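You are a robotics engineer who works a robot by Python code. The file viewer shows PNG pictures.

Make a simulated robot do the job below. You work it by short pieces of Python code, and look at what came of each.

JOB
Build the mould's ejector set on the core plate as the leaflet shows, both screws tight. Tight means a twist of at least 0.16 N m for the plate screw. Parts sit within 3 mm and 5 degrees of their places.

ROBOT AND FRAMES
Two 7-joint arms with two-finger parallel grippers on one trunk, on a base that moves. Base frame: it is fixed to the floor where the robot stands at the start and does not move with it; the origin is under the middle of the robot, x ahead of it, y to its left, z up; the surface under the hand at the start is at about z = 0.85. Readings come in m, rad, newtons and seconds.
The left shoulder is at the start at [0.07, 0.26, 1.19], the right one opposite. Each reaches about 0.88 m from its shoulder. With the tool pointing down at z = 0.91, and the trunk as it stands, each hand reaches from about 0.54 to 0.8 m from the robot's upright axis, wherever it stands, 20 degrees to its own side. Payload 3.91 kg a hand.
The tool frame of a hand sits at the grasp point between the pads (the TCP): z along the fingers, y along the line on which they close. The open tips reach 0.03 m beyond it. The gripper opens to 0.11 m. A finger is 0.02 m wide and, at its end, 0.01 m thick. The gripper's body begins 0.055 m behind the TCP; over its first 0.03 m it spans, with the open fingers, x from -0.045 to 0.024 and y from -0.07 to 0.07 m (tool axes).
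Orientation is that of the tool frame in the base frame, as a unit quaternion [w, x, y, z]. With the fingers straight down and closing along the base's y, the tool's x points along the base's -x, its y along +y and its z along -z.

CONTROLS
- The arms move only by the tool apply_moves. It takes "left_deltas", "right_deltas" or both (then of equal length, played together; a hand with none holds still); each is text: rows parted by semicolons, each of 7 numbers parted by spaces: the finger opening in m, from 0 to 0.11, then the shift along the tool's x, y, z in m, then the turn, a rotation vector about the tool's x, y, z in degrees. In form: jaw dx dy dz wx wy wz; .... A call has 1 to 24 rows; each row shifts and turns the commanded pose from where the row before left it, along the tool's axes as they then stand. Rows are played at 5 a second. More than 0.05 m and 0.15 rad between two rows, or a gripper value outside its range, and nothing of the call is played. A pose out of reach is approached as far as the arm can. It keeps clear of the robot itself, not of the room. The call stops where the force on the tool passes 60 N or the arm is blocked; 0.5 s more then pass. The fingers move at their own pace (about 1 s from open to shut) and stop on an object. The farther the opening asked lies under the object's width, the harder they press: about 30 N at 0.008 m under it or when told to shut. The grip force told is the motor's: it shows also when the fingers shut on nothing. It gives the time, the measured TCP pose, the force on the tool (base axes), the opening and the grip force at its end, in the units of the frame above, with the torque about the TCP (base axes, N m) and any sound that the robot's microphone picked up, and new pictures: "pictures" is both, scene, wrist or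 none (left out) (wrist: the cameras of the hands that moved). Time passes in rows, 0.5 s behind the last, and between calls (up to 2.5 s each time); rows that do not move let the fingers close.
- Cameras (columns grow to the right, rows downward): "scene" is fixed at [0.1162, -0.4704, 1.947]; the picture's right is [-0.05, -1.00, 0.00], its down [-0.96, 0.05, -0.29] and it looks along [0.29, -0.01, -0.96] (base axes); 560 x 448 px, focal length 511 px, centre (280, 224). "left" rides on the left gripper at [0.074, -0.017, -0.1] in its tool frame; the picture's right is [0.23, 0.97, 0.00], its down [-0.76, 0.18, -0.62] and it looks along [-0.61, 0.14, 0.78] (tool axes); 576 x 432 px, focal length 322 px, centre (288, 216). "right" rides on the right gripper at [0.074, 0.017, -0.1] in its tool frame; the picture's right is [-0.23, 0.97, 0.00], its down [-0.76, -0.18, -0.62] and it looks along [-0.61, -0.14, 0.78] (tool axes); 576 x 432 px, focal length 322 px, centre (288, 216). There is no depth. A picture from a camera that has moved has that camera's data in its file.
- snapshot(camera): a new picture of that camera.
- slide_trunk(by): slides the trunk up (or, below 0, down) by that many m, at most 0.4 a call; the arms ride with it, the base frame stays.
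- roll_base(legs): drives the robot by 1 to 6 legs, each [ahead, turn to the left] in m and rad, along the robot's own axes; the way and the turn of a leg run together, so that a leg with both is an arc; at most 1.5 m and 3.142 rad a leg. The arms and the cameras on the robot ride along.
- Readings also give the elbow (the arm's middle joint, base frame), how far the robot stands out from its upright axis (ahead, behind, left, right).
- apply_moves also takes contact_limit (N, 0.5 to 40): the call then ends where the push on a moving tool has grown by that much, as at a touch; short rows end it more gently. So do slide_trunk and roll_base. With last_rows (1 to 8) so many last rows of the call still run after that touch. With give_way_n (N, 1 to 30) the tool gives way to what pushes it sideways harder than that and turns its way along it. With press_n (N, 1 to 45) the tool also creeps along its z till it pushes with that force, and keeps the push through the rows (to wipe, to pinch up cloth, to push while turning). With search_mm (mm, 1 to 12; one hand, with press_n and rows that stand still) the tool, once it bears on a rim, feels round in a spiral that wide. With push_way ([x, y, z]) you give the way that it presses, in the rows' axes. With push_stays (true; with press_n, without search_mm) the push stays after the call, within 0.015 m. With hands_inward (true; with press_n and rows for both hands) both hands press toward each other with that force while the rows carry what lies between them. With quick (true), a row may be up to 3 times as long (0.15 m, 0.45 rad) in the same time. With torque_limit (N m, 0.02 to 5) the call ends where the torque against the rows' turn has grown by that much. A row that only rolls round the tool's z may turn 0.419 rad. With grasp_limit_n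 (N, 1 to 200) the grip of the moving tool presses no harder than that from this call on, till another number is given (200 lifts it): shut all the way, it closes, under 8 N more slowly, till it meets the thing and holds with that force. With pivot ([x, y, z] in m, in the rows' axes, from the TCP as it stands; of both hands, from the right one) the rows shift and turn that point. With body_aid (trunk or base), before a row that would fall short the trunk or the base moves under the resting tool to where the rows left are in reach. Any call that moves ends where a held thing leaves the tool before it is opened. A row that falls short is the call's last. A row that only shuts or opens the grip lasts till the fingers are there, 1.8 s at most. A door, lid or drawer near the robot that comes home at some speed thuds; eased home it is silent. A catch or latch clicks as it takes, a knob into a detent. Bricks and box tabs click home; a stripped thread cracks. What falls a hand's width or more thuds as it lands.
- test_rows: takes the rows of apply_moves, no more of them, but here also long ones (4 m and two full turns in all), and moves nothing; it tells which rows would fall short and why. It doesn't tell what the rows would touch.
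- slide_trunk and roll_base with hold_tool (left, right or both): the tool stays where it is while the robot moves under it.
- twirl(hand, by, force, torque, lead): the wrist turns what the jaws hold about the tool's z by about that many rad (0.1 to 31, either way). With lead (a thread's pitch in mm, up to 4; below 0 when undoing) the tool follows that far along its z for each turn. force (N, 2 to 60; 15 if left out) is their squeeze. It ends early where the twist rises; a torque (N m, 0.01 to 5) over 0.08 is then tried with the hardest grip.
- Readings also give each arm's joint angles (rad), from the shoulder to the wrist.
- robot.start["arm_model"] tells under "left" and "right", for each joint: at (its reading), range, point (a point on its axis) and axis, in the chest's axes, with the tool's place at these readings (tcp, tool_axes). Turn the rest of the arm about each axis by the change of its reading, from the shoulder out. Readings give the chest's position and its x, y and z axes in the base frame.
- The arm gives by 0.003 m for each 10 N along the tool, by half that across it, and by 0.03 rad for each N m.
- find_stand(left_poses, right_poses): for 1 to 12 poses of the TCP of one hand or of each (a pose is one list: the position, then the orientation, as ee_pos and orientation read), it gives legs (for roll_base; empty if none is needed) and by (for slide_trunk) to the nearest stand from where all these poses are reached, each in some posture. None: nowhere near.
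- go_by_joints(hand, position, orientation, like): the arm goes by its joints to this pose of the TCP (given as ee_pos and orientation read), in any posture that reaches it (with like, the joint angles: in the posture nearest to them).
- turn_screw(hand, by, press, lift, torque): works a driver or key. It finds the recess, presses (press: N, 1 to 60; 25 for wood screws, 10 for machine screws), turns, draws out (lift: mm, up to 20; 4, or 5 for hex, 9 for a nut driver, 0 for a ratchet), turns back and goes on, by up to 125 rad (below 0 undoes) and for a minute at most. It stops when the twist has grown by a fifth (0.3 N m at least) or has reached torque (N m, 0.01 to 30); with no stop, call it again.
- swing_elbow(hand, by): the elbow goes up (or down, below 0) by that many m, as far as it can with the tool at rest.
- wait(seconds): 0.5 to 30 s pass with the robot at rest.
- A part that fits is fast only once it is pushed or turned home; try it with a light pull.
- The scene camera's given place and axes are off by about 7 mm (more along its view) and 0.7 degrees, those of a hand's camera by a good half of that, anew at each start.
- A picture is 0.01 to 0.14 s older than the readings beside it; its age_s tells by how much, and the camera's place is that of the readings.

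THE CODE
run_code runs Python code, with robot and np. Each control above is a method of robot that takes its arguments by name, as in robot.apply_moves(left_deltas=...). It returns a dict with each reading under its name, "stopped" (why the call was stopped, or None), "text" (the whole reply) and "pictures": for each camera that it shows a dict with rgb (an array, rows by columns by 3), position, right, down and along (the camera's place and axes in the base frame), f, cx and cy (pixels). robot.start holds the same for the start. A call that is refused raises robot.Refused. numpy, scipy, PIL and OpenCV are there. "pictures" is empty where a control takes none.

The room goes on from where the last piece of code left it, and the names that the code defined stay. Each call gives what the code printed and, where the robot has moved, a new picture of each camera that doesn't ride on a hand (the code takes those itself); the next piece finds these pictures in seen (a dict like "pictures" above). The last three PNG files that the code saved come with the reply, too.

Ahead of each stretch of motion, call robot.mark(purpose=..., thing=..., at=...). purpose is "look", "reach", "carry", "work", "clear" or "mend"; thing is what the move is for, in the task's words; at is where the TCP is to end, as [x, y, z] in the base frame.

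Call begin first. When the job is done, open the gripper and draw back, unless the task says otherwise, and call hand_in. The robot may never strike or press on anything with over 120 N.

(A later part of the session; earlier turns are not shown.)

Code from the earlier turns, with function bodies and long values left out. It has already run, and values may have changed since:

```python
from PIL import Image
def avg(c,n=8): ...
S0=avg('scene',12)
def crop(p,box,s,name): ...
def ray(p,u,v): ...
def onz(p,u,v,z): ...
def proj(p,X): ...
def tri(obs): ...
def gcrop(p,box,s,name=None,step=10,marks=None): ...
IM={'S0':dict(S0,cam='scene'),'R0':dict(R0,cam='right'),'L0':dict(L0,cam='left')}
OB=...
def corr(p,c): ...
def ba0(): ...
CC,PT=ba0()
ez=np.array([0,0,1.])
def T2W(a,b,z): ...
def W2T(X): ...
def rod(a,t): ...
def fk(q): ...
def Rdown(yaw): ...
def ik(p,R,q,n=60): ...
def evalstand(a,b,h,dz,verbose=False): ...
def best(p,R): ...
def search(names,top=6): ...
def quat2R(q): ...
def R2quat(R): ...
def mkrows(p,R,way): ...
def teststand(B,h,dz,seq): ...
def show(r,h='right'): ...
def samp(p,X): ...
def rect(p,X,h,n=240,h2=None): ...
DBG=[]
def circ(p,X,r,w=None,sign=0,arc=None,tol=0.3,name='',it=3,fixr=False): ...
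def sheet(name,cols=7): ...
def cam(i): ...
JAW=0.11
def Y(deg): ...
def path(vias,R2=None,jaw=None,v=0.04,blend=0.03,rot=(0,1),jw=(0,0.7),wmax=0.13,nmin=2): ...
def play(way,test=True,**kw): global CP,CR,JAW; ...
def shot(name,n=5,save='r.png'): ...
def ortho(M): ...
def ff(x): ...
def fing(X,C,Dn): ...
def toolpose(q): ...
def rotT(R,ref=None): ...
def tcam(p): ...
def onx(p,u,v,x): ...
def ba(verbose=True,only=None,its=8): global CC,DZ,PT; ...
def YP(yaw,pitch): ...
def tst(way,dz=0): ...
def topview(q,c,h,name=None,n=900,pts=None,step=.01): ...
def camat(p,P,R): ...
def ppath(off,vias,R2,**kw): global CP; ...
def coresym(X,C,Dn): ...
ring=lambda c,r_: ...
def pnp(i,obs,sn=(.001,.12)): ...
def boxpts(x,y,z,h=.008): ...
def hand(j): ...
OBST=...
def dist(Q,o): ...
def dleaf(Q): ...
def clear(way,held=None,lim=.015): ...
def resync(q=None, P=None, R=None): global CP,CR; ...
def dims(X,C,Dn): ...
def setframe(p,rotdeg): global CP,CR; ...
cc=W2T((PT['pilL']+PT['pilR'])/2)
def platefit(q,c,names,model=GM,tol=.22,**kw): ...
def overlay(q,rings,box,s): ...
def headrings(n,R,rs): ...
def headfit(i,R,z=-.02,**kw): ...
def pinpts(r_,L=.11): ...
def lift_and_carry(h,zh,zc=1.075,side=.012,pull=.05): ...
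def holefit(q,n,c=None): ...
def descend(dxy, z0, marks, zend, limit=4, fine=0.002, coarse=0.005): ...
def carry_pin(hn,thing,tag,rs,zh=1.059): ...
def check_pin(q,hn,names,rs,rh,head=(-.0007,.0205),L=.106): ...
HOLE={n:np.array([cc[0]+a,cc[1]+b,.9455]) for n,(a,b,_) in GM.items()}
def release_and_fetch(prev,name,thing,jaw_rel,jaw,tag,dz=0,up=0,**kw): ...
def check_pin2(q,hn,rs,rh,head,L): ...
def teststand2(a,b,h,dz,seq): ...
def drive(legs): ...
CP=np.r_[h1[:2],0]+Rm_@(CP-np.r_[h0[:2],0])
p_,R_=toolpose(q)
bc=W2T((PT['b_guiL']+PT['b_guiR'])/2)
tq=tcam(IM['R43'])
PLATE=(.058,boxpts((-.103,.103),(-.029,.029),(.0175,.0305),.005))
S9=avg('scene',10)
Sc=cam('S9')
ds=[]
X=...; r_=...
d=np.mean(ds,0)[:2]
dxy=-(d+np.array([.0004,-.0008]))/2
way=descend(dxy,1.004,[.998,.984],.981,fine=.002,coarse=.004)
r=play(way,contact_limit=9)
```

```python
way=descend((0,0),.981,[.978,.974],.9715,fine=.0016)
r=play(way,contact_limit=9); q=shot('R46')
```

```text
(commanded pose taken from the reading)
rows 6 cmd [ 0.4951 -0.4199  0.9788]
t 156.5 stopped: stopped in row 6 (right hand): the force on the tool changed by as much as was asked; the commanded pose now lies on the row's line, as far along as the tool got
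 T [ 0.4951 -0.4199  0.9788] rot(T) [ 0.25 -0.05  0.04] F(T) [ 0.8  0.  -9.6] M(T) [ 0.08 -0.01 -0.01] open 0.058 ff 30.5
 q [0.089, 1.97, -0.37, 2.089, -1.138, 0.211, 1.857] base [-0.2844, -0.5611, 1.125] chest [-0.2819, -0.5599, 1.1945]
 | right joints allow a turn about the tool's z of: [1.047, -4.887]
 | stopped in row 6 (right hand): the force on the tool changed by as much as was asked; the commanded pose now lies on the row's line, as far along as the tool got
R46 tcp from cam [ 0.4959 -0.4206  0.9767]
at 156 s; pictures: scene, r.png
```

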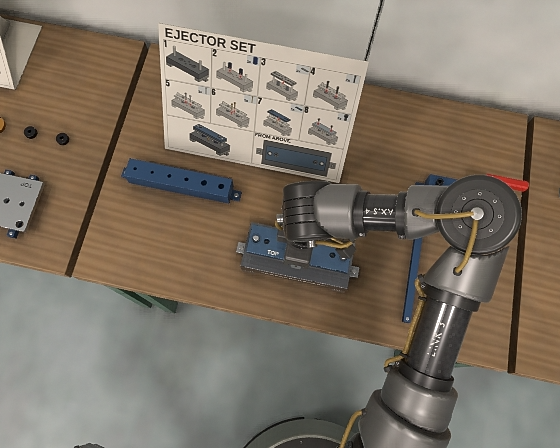

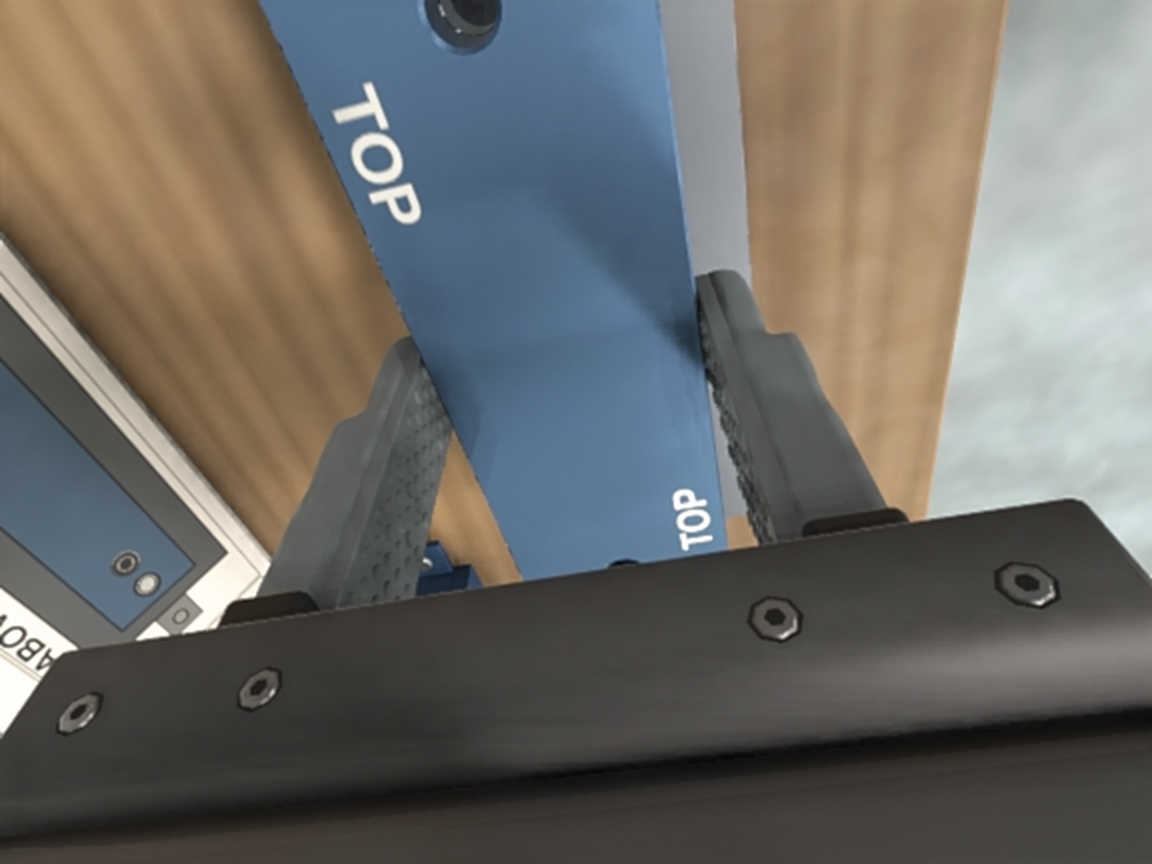

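```python
CR=Y(90); CP=T2W(.4956,-.4202,.9775); c0=W2T(CP)
robot.mark(purpose='clear',thing='blue backing plate',at=T2W(c0[0],c0[1],1.02).tolist())
r=play([(CP-.0025*ez,CR,0.0),(CP-.0025*ez,CR,0.0),(CP-.0025*ez,CR,.072)]); shot('R47',save='rel.png')
for n in ['hL','hR','sL','sR','gN','gF']: OBST.pop(n)
OBST['plate']=('b',(.4667,.5247),(-.523,-.317),(.936,.96))
s1=W2T(PT['scr1']); c0=W2T(CP)
way=path([c0+[0,0,.06],(s1[0]-.03,s1[1]+.04,1.02),(s1[0],s1[1],.99),(s1[0],s1[1],.962)],jaw=.032,v=.04,blend=[.03,.06,.014],jw=(.3,.8)); clear(way,lim=.025)
```

```text
rows 3 cmd [ 0.4956 -0.4202  0.975 ]
t 158.5 stopped: None
 T [ 0.496  -0.4188  0.9763] rot(T) [ 0.25 -0.05  0.04] F(T) [ 0.7 -0.  -0.2] M(T) [-0.01 -0.    0.  ] open 0.0719 ff 0.1
 q [0.086, 1.963, -0.37, 2.086, -1.136, 0.206, 1.855] base [-0.2844, -0.5611, 1.123] chest [-0.2821, -0.5592, 1.1947]
 | right joints allow a turn about the tool's z of: [1.047, -4.887]
R47 tcp from cam [ 0.4955 -0.4201  0.9755]
clearance mm: {'finger-plate': (np.float64(6.9), 1), 'finger-scr': (np.float64(20.7), 14)}
at 159 s; pictures: scene, rel.png
```

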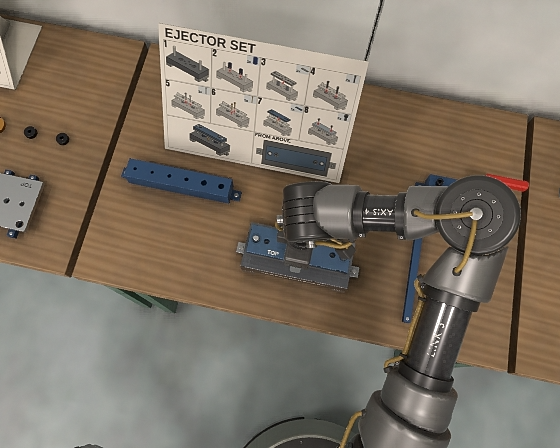

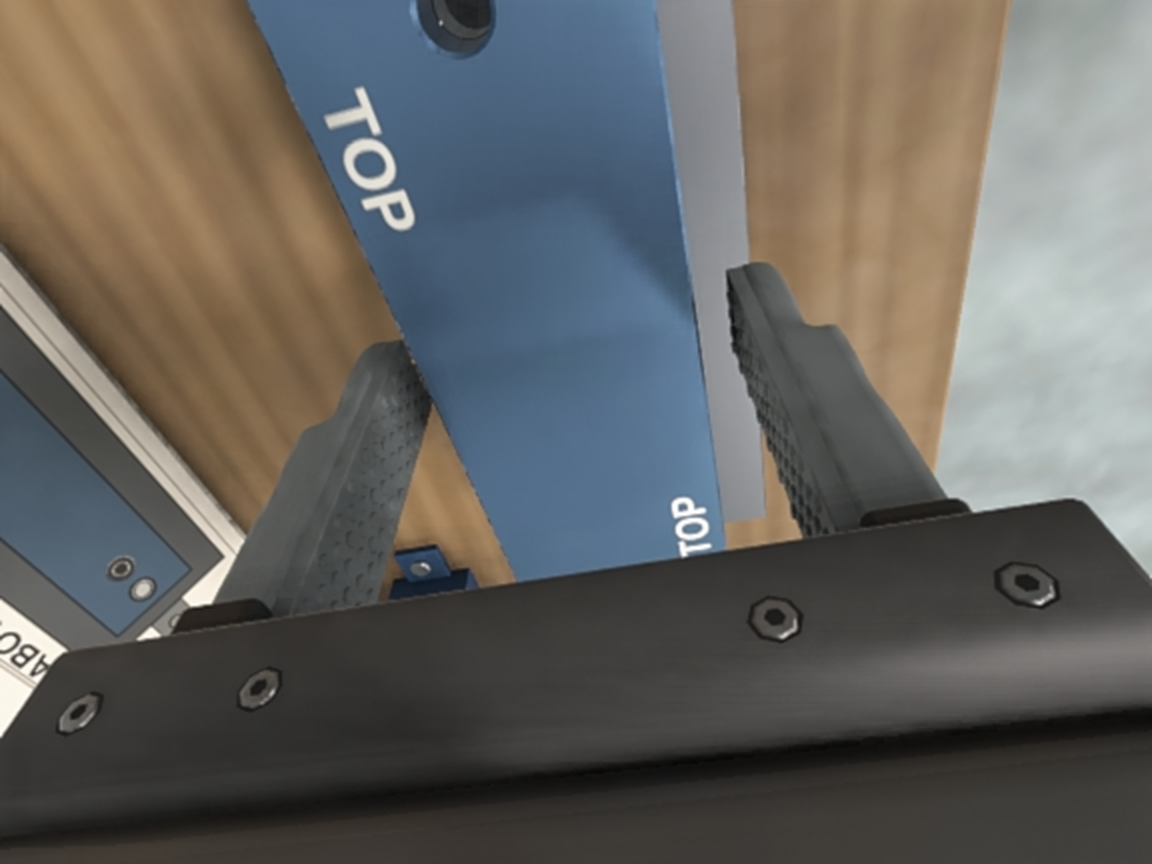

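```python
Sc=cam('S0'); q0_=cam('R0')
print('rack top NL',tri([(Sc,370+409/7,150+288/7),(q0_,413/5,1158/5)]),); Xr=tri([(Sc,370+409/7,150+288/7),(q0_,413/5,1158/5)])[0]; print(W2T(Xr))
gcrop(S0,(470,165,540,215),16,'a.png')
for z in (.885,.89,.895): print(z,W2T(onz(Sc,490.9,195.3,z)))
for z in (.96,.97,.98,.99): print(z,W2T(onz(Sc,506,182.3,z)),W2T(onz(Sc,483.3,178.5,z)),W2T(onz(Sc,529,186.5,z)))
```

```text
rack top NL (array([ 0.5082, -0.8367,  0.8837]), [array([-0., -0.]), array([-0., -0.])])
[ 0.7062 -0.6779  0.8837]
0.885 [ 0.7255 -0.8166  0.885 ]
0.89 [ 0.7232 -0.8148  0.89  ]
0.895 [ 0.721 -0.813  0.895]
0.96 [ 0.7275 -0.818   0.96  ] [ 0.726  -0.7702  0.96  ] [ 0.7282 -0.8663  0.96  ]
0.97 [ 0.7226 -0.8141  0.97  ] [ 0.7211 -0.7667  0.97  ] [ 0.7233 -0.8619  0.97  ]
0.98 [ 0.7177 -0.8101  0.98  ] [ 0.7162 -0.7633  0.98  ] [ 0.7184 -0.8575  0.98  ]
0.99 [ 0.7128 -0.8062  0.99  ] [ 0.7113 -0.7599  0.99  ] [ 0.7135 -0.8531  0.99  ]
at 159 s; pictures: a.png
```

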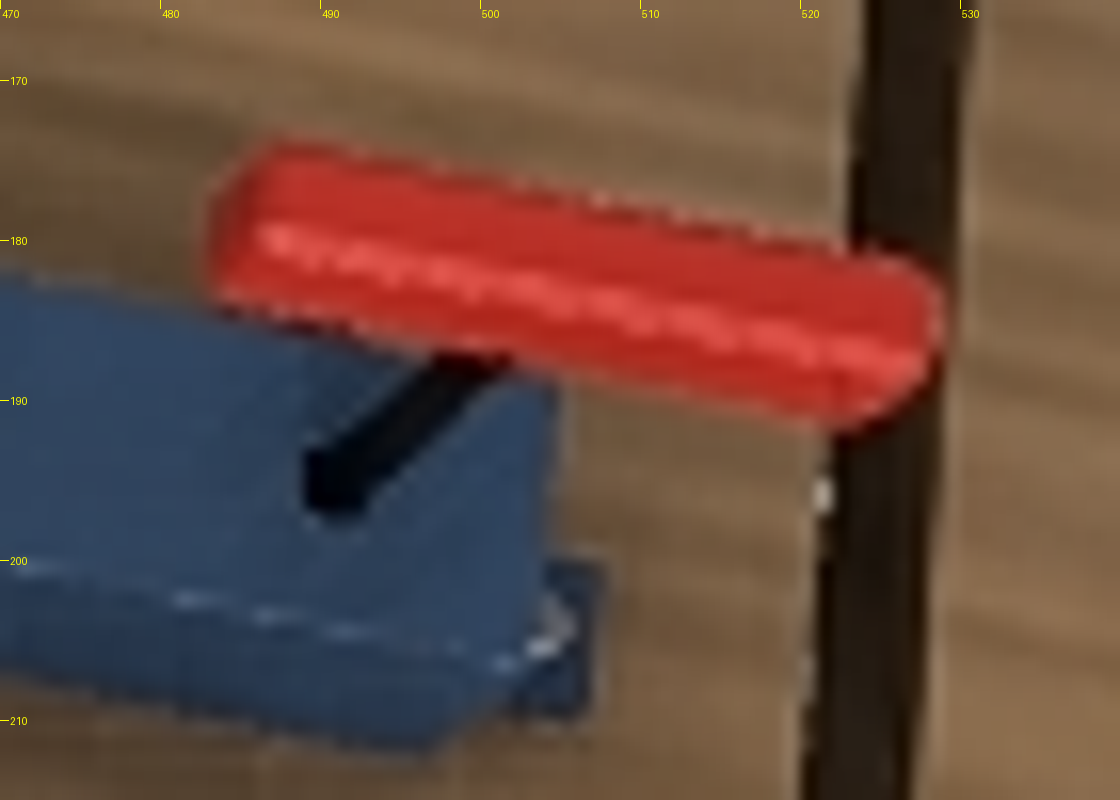

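```python
OBST['key']=('b',(.715,.735),(-.862,-.770),(.95,.976)); OBST['srack']=('b',(.705,.745),(-.835,-.675),(.85,.886))
robot.mark(purpose='reach',thing='first plate screw',at=T2W(s1[0],s1[1],.93).tolist())
r=play(way); q=shot('R48')
S10=avg('scene',10); gcrop(S10,(230,200,380,300),8,'a.png')
```

```text
rows 14 cmd [ 0.7227 -0.6938  0.962 ]
t 161.8 stopped: None
 T [ 0.7222 -0.6928  0.9632] rot(T) [-0.12 -0.34  0.11] F(T) [0.7 1.  0.2] M(T) [-0.   -0.02 -0.01] open 0.0317 ff 0.1
 q [0.49, 1.998, -1.388, 1.154, -0.885, 0.665, 0.826] base [-0.2844, -0.5611, 1.123] chest [-0.2822, -0.5593, 1.1947]
 | right joints allow a turn about the tool's z of: [2.443, -5.236]
R48 tcp from cam [ 0.7213 -0.6923  0.9618]
at 162 s; pictures: scene, r.png, a.png
```

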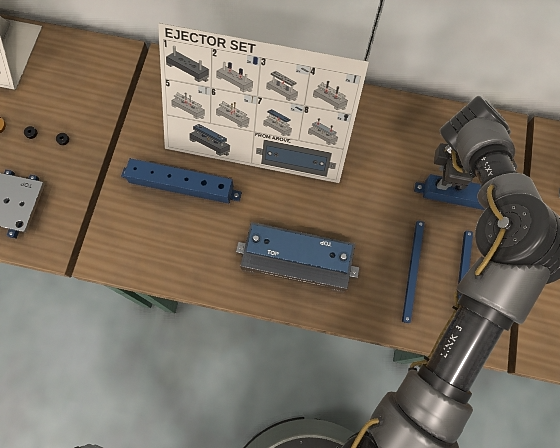

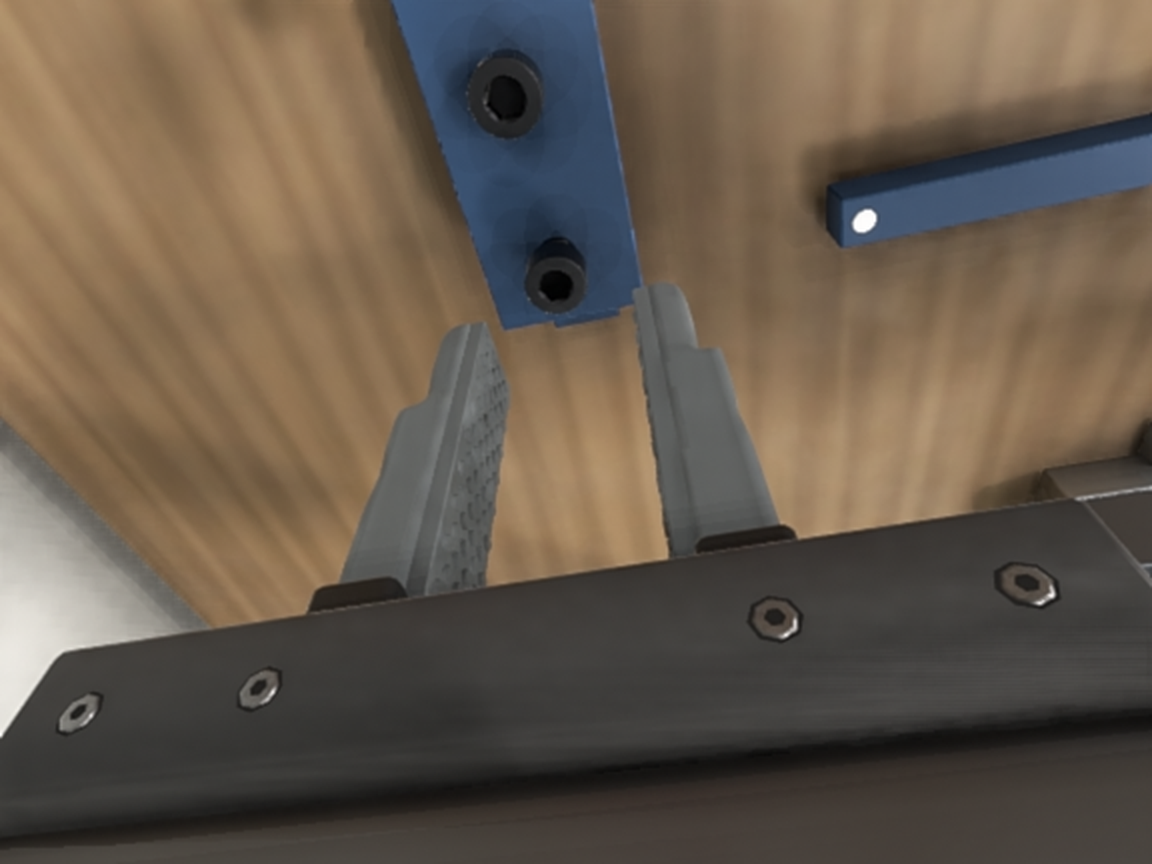

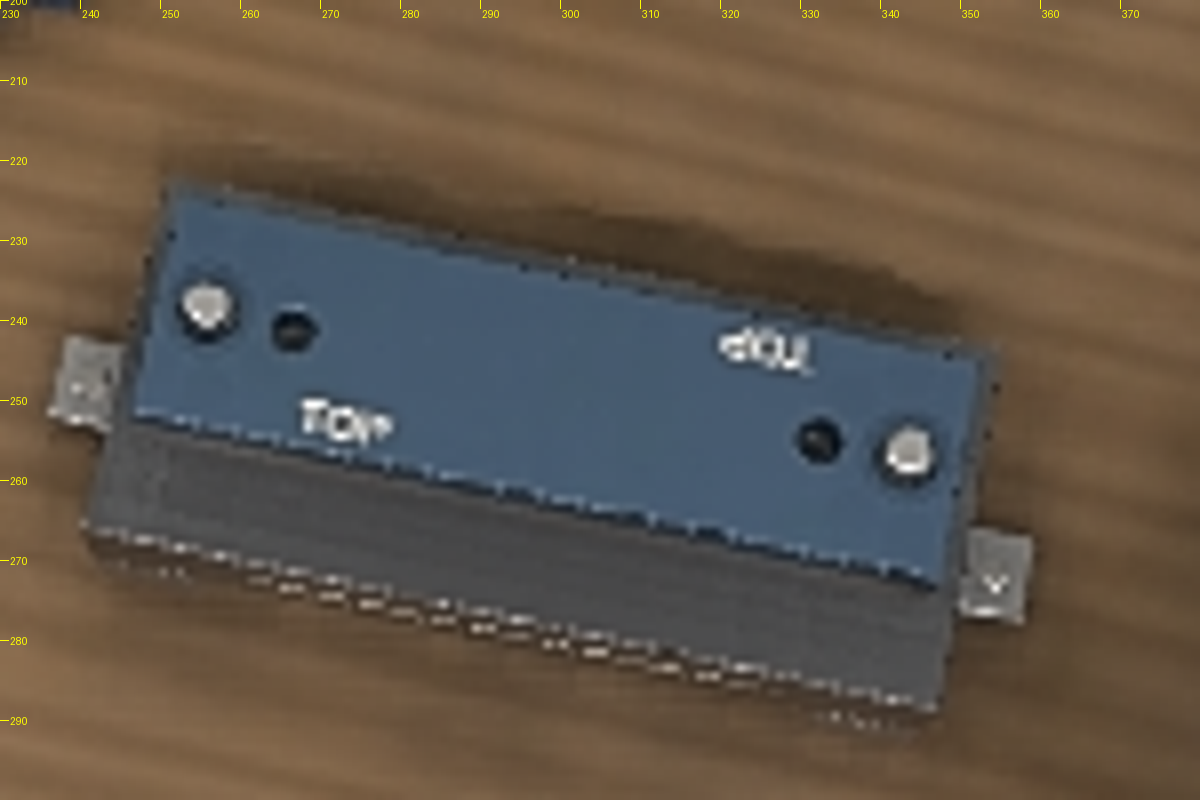

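```python
OB['R48']=dict(railFL=(432,110.3))
for n,uv in [('scr1',(277.7,144)),('scr2',(253,49))]:
    X,r_,OB['R48'][n]=circ(q,onz(q,*uv,PT[n][2]),.0078,name=n,arc=(-10,190),tol=.2,w=(0,.3,1)); print(n,W2T(X),r_*2e3,OB['R48'][n])
OB['R43']=dict(railFL=(218.3,267.8))
sheet('a.png')
ba(only=('scr','rail'))
q=cam('R48'); p_,R_=toolpose(q); print('tool',W2T(p_),W2T(CP),rotT(R_))
im=Image.new('RGB',(1700,900)); 
im.paste(overlay(q,[(PT['scr1'],.008,'red'),(PT['scr1']-.01*ez,.008,'lime'),(np.r_[PT['scr1'][:2],.885],.005,'cyan')],(250,110,305,165),12),(0,0))
q43=cam('R43'); im.paste(overlay(q43,[(PT['scr2'],.008,'red'),(PT['scr2']-.01*ez,.008,'lime'),(np.r_[PT['scr2'][:2],.885],.005,'cyan')],(0,285,65,350),12),(700,0)); im.save('b.png')
topview(q,(.7235,-.717,.908),.036,'c.png',900)
IM['S10']=dict(S10,cam='scene'); Sc=cam('S10')
for z in (.9575,.9595,.9615):
  print(z,[np.round((W2T(circ(Sc,T2W(cc[0],cc[1]+b,z),.0057,sign=1)[0])-[cc[0],cc[1]+b,z])*1e3,2) for b in (.068,-.068)])
DBG.clear()
```

```text
scr1 [ 0.7237 -0.6953  0.9084] 15.359496181968343 (np.float64(277.8024682650528), np.float64(143.28603877518069))
scr2 [ 0.7236 -0.7394  0.9084] 15.177325365272456 (np.float64(252.73691521686462), np.float64(50.473353750761135))
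chi2 112.2 233 right [ 1.7096 -2.164   1.6161] [-0.3864  0.2066  0.2033] sd [0.23 0.44 0.58] [0.09 0.08 0.06]
railFL [ 0.6325 -0.6753  0.8648] [0.6 0.6 0.9]
scr1 [ 0.7238 -0.695   0.9071] [0.7 0.6 1. ]
scr2 [ 0.7237 -0.7395  0.9072] [0.7 0.6 1.1]
tool [ 0.7208 -0.6926  0.9618] [ 0.7227 -0.6938  0.962 ] [-0.07 -0.16  0.17]
0.9575 [array([-0.08,  0.28,  0.  ]), array([0.03, 0.24, 0.  ])]
0.9595 [array([-0.59,  0.13,  0.  ]), array([-0.48,  0.37,  0.  ])]
0.9615 [array([-1.11, -0.01,  0.  ]), array([-1.01,  0.49,  0.  ])]
at 162 s; pictures: a.png, b.png, c.png
```

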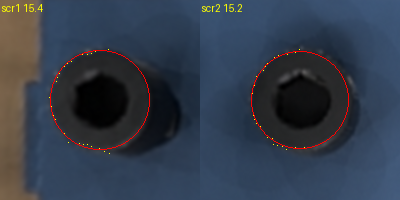

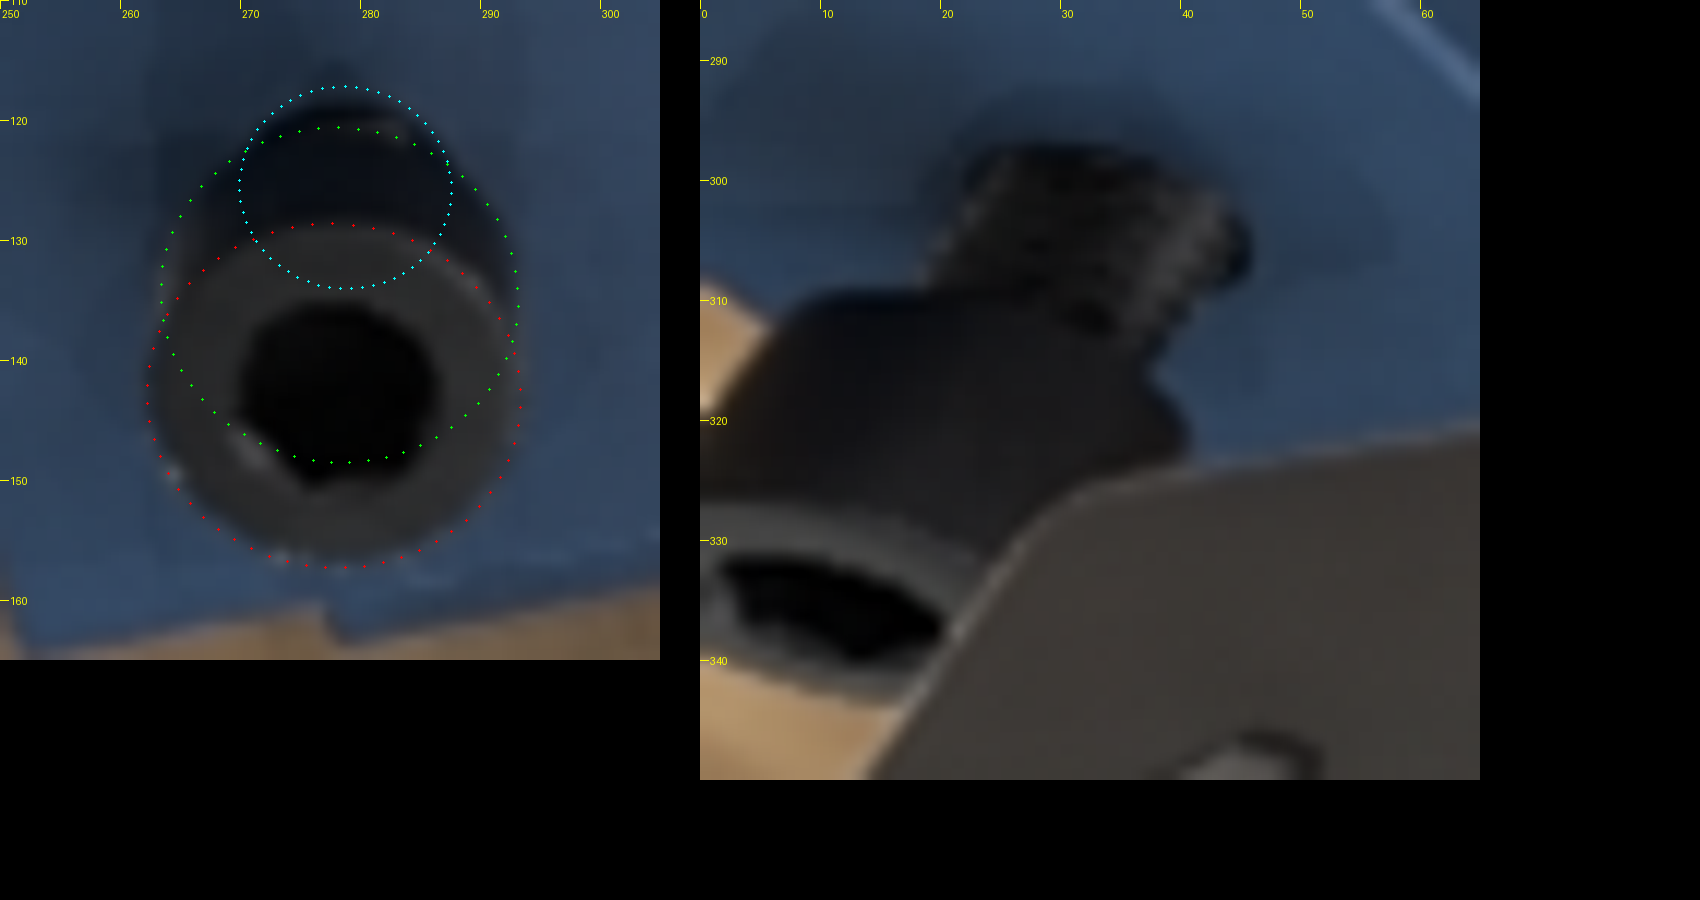

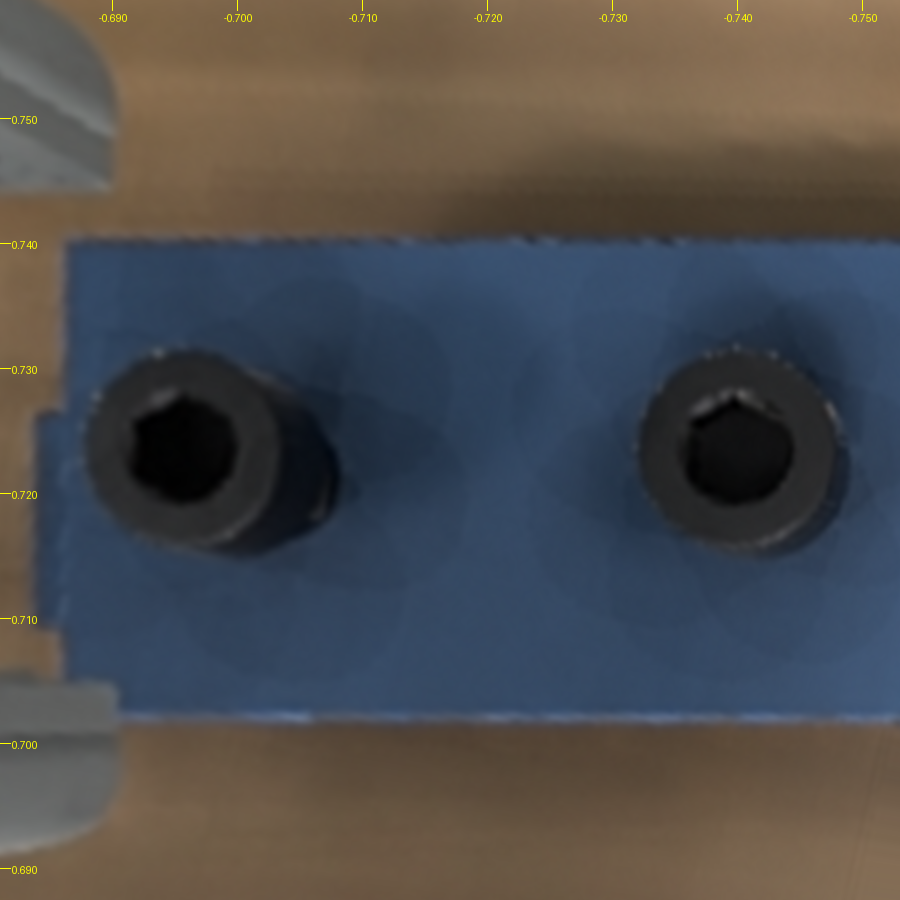

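```python
setframe(p_,(-.08,-.15,.12)); OBST.pop('scr')
s1=W2T(PT['scr1'])
way=path([(s1[0],s1[1],.945),(s1[0],s1[1],.928)],Y(90),v=.012,blend=.01,rot=(0,.5)); clear(way,lim=.035)
way+=[(way[-1][0],way[-1][1],0.0)]
r=play(way); q=shot('R49')
headfit('R49',.0078,z=-.021,arc=(20,160),w=(0,.3,1)); sheet('a.png')
```

```text
clearance mm: {'finger-srack': (np.float64(12.0), 5), 'body-key': (np.float64(32.0), 5)}
rows 6 cmd [ 0.7238 -0.695   0.928 ]
t 163.9 stopped: None
 T [ 0.7266 -0.6953  0.9299] rot(T) [ 0.09 -0.07  0.04] F(T) [-0.2  0.6  0.7] M(T) [-0.02  0.07 -0.03] open 0.0156 ff 30.2
 q [0.546, 1.937, -1.478, 1.114, -0.834, 0.649, 0.836] base [-0.2844, -0.5611, 1.123] chest [-0.2824, -0.5592, 1.1947]
 | right joints allow a turn about the tool's z of: [2.618, -5.236]
R49 tcp from cam [ 0.7264 -0.6958  0.9295]
head in tool [  0.0462   0.8677 -21.    ] 15.364894140893812
at 164 s; pictures: scene, r.png, a.png
```

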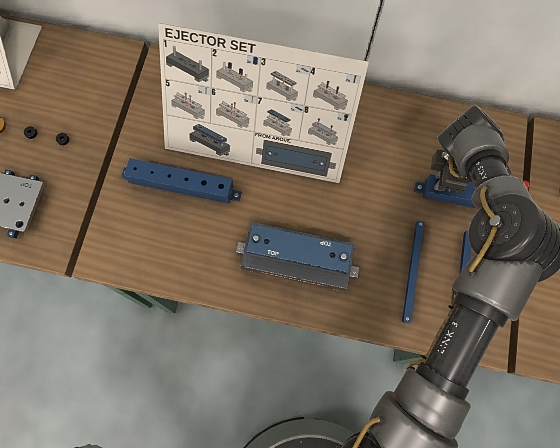

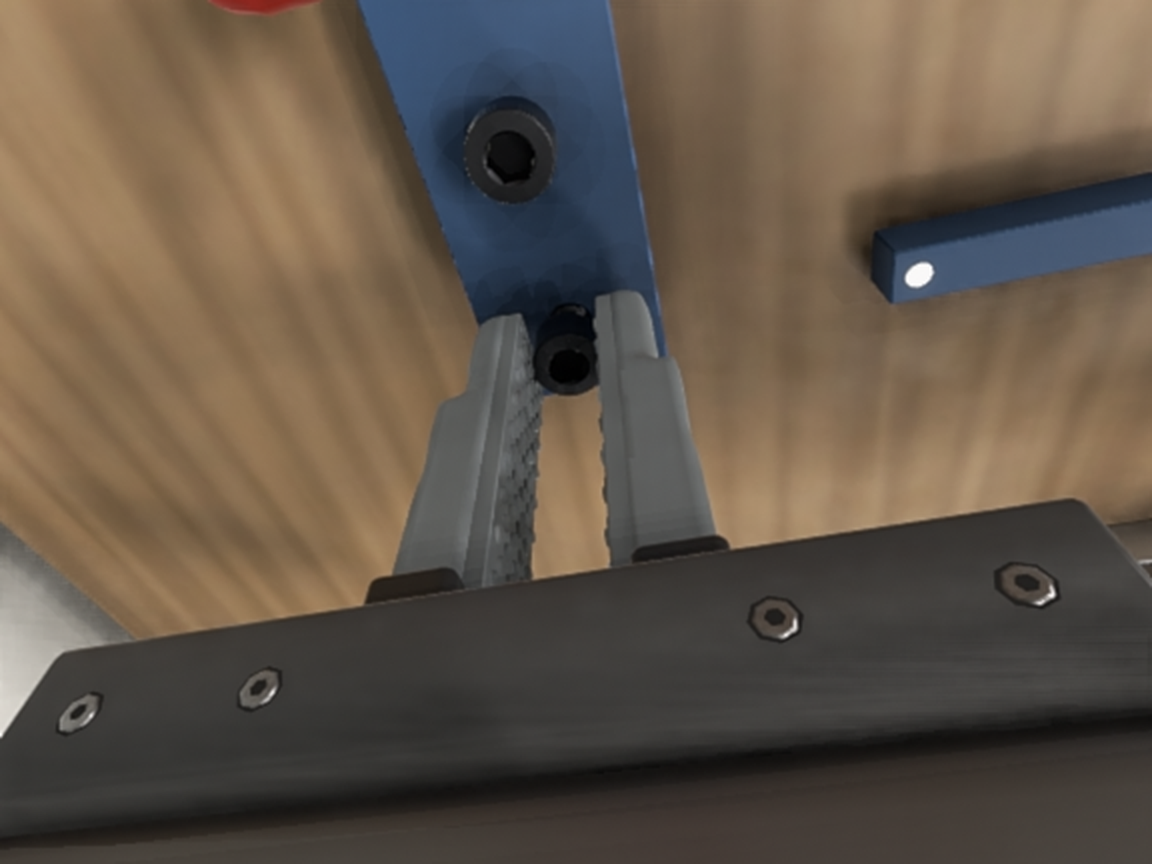

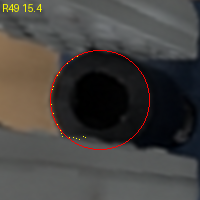

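```python
BH={'L':np.array([cc[0],cc[1]+.068,.9578]),'R':np.array([cc[0],cc[1]-.068,.9578])}
def carry_screw(side,thing,tag,zh=1.019):
    h=BH[side]; c0=W2T(CP); robot.mark(purpose='carry',thing=thing,at=T2W(h[0],h[1],.998).tolist())
    keep=CP.copy(); way=[(CP+ez*d,CR,JAW) for d in (.004,.013)]; globals()['CP']=way[-1][0]
    way+=path([(c0[0],c0[1],1.04),(h[0]+.04,h[1]-.03,1.04),(h[0],h[1],1.04),(h[0],h[1],zh)],Y(90),v=.03,blend=[.07,.04,.016]); globals()['CP']=keep
    o=OBST.pop('srack'); clear(way,(.016,pinpts(.005,.058)),lim=.025); OBST['srack']=o
    play(way); return shot(tag)
q=carry_screw('L','first plate screw','R50')
p_,R_=toolpose(q); print(W2T(p_),rotT(R_))
overlay(q,[(p_+R_@[0,0,L],.005,c) for L,c in [(.052,'red'),(.057,'lime')]]+[(T2W(*BH['L']),.0057,'cyan'),(p_+R_@[0,0,.022],.008,'yellow')],(255,120,315,205),12).save('b.png')
```

```text
clearance mm: {'held-table': (np.float64(21.3), 1), 'held-plate': (np.float64(1.0), 22), 'held-pilL': (np.float64(9.9), 22), 'finger-pilL': (np.float64(21.2), 22)}
rows 22 cmd [ 0.4957 -0.3522  1.019 ]
t 168.6 stopped: None
 T [ 0.4981 -0.3525  1.0201] rot(T) [0.16 0.02 0.04] F(T) [-0.5 -0.2  0.3] M(T) [-0.01  0.02 -0.01] open 0.0156 ff 29.6
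 q [-0.243, 2.091, -0.017, 1.939, -1.11, 0.365, 1.897] base [-0.2844, -0.5611, 1.123] chest [-0.2817, -0.5595, 1.1943]
 | right joints allow a turn about the tool's z of: [1.047, -5.061]
R50 tcp from cam [ 0.4978 -0.3532  1.0197]
[ 0.4976 -0.3532  1.0197] [0.17 0.11 0.08]
at 169 s; pictures: scene, r.png, b.png
```

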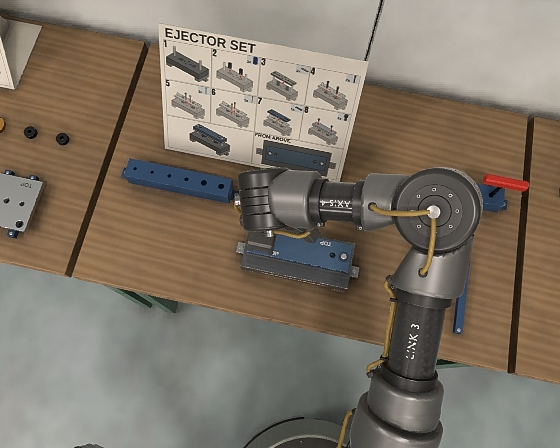

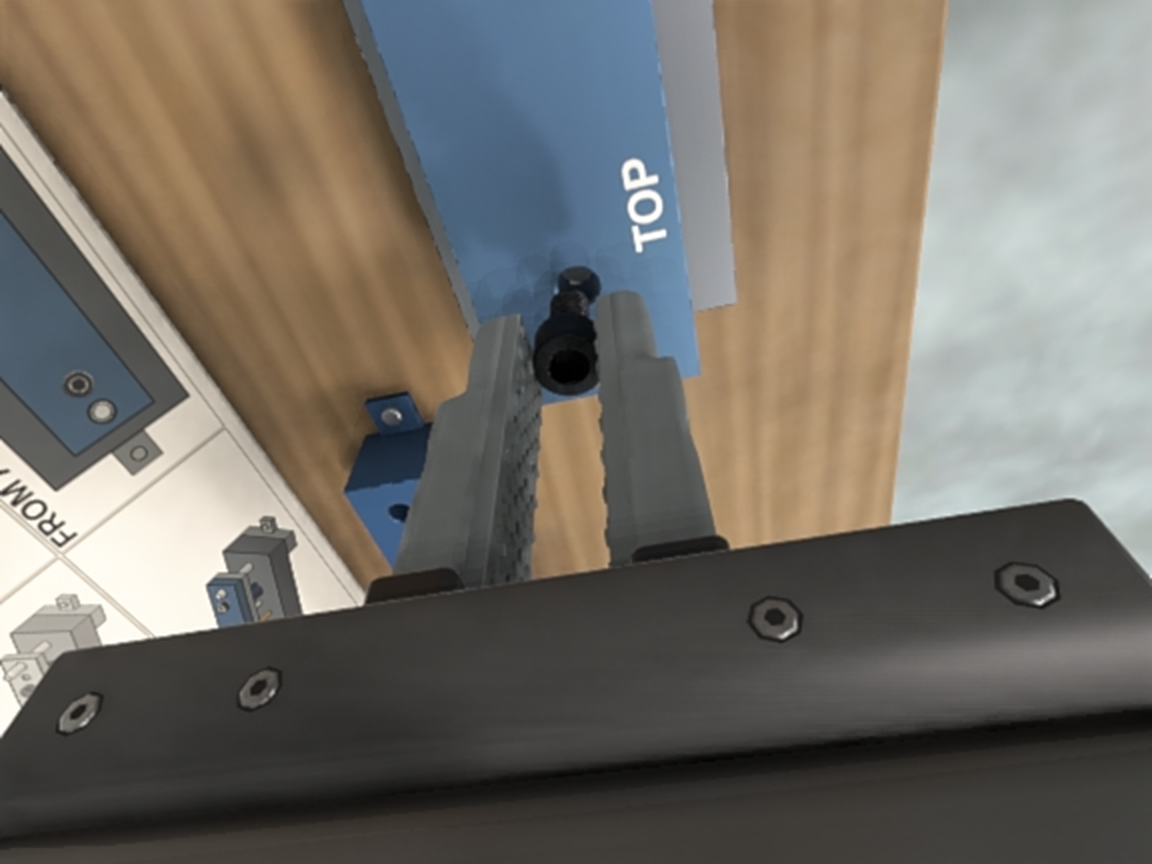

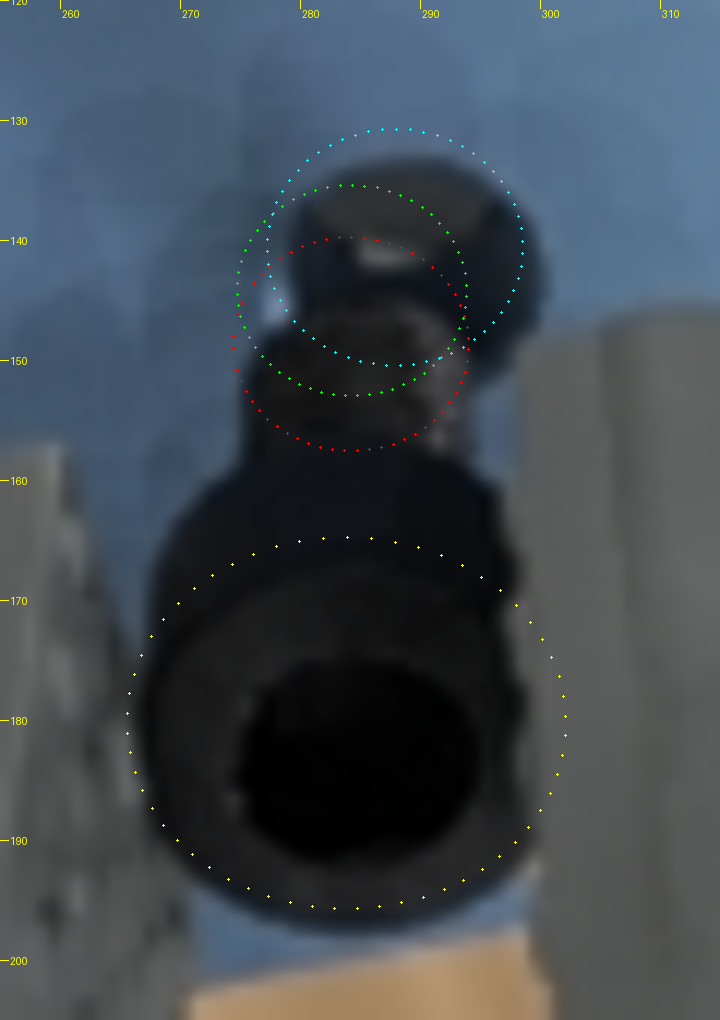

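```python
X,r_,_=circ(q,T2W(*(BH['L']+[-.001,.0015,0])),.0057,arc=(170,350),sign=1,tol=.2,name='hole'); print((W2T(X)-BH['L'])*1e3,r_*2e3); DBG.clear()
way=descend((-.0026,.0013),1.0198,[1.007,.995,.99],.989,fine=.002,coarse=.004)
r=play(way,contact_limit=5); q=shot('R51')
```

```text
[-0.4566  1.4458  0.    ] 11.499747956435364
  (commanded pose taken from the reading)
rows 14 cmd [ 0.4959 -0.3514  0.999 ]
t 171.4 stopped: stopped in row 11 (right hand): the force on the tool changed by as much as was asked; the commanded pose now lies on the row's line, as far along as the tool got
 T [ 0.4959 -0.3514  0.999 ] rot(T) [ 0.09 -0.07  0.04] F(T) [ 1.3  0.6 -1.4] M(T) [-0.04 -0.06 -0.02] open 0.0155 ff 30.2
 q [-0.293, 2.065, -0.009, 1.95, -1.082, 0.314, 1.913] base [-0.2844, -0.5611, 1.125] chest [-0.2818, -0.5593, 1.1943]
 | right joints allow a turn about the tool's z of: [1.047, -5.061]
 | stopped in row 11 (right hand): the force on the tool changed by as much as was asked; the commanded pose now lies on the row's line, as far along as the tool got
R51 tcp from cam [ 0.4944 -0.3524  0.9971]
at 171 s; pictures: scene, r.png
```

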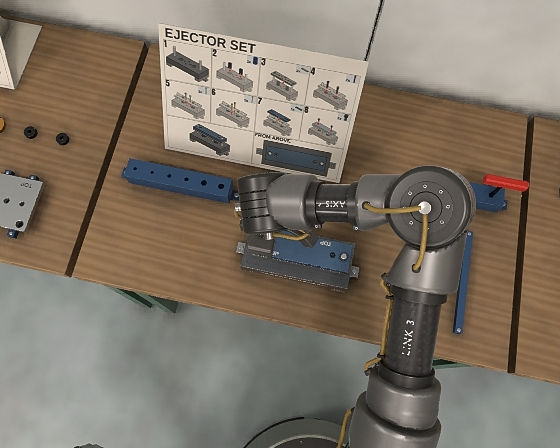

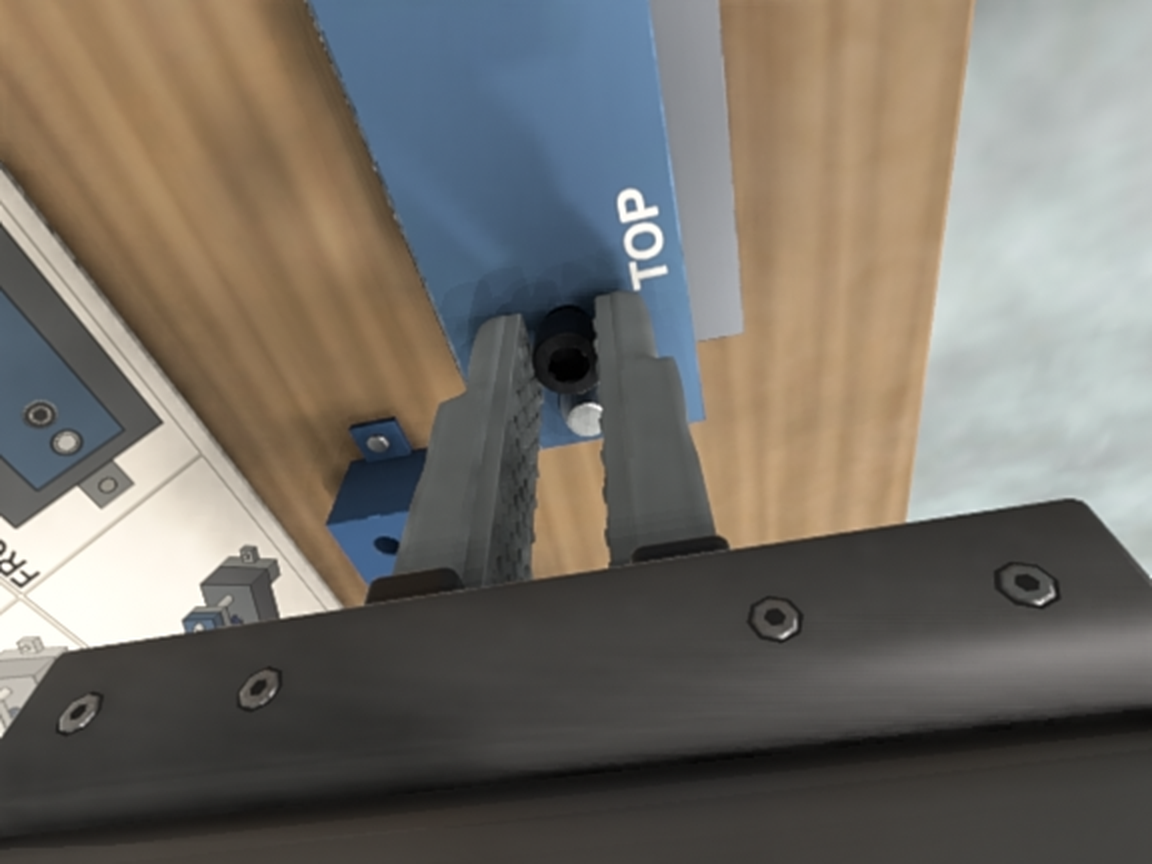

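```python
CR=Y(90); CP=T2W(.4951,-.352,.9978); c0=W2T(CP)
robot.mark(purpose='clear',thing='first plate screw',at=T2W(c0[0],c0[1],1.03).tolist())
play([(CP,CR,.025)]); shot('R52',save='rel.png')
OBST['scL']=('c',*BH['L'][:2],.008,.9758)
s2=W2T(PT['scr2'])
way=path([c0+[0,0,.04],(s2[0]-.02,s2[1]+.05,1.03),(s2[0],s2[1],.99),(s2[0],s2[1],.9285)],Y(90),jaw=.03,v=.04,blend=[.025,.05,.025],jw=(.2,.6))
p=way[-1][0]; way=way[:-1]+[(p+.003*ez,way[-1][1],.03),(p,way[-1][1],.03)]; clear(way,lim=.03)
robot.mark(purpose='reach',thing='second plate screw',at=p.tolist())
r=play(way+[(p,way[-1][1],0.0)]); q=shot('R53')
headfit('R53',.0078,z=-.0215,arc=(20,160),w=(0,.3,1)); sheet('a.png')
```

```text
rows 1 cmd [ 0.4951 -0.352   0.9978]
t 172.0 stopped: None
 T [ 0.4951 -0.3514  0.9984] rot(T) [ 0.04 -0.32  0.11] F(T) [-0.3  0.3 -0.2] M(T) [ 0.02 -0.   -0.03] open 0.0254 ff 0.1
 q [-0.295, 2.066, -0.007, 1.948, -1.082, 0.316, 1.913] base [-0.2844, -0.5611, 1.125] chest [-0.2822, -0.559, 1.1943]
 | right joints allow a turn about the tool's z of: [1.047, -5.061]
R52 tcp from cam [ 0.4949 -0.3511  0.9981]
clearance mm: {'finger-pilL': (np.float64(9.7), 1), 'finger-plate': (np.float64(11.9), 1), 'finger-scL': (np.float64(4.0), 1), 'finger-key': (np.float64(20.8), 15), 'body-key': (np.float64(9.9), 18), 'finger-srack': (np.float64(12.5), 18)}
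rows 19 cmd [ 0.7237 -0.7395  0.9285]
t 176.7 stopped: None
 T [ 0.7237 -0.7385  0.9271] rot(T) [ 0.18 -0.14  0.04] F(T) [ 0.5  0.  -0.8] M(T) [-0.03 -0.02  0.03] open 0.0156 ff 30.2
 q [0.672, 1.958, -1.635, 1.066, -0.826, 0.681, 0.754] base [-0.2844, -0.5611, 1.123] chest [-0.2835, -0.5605, 1.1919]
 | right joints allow a turn about the tool's z of: [2.618, -5.411]
R53 tcp from cam [ 0.7235 -0.7395  0.9274]
head in tool [  0.1708   1.6212 -21.5   ] 13.39997732107708
at 177 s; pictures: scene, rel.png, r.png, a.png
```

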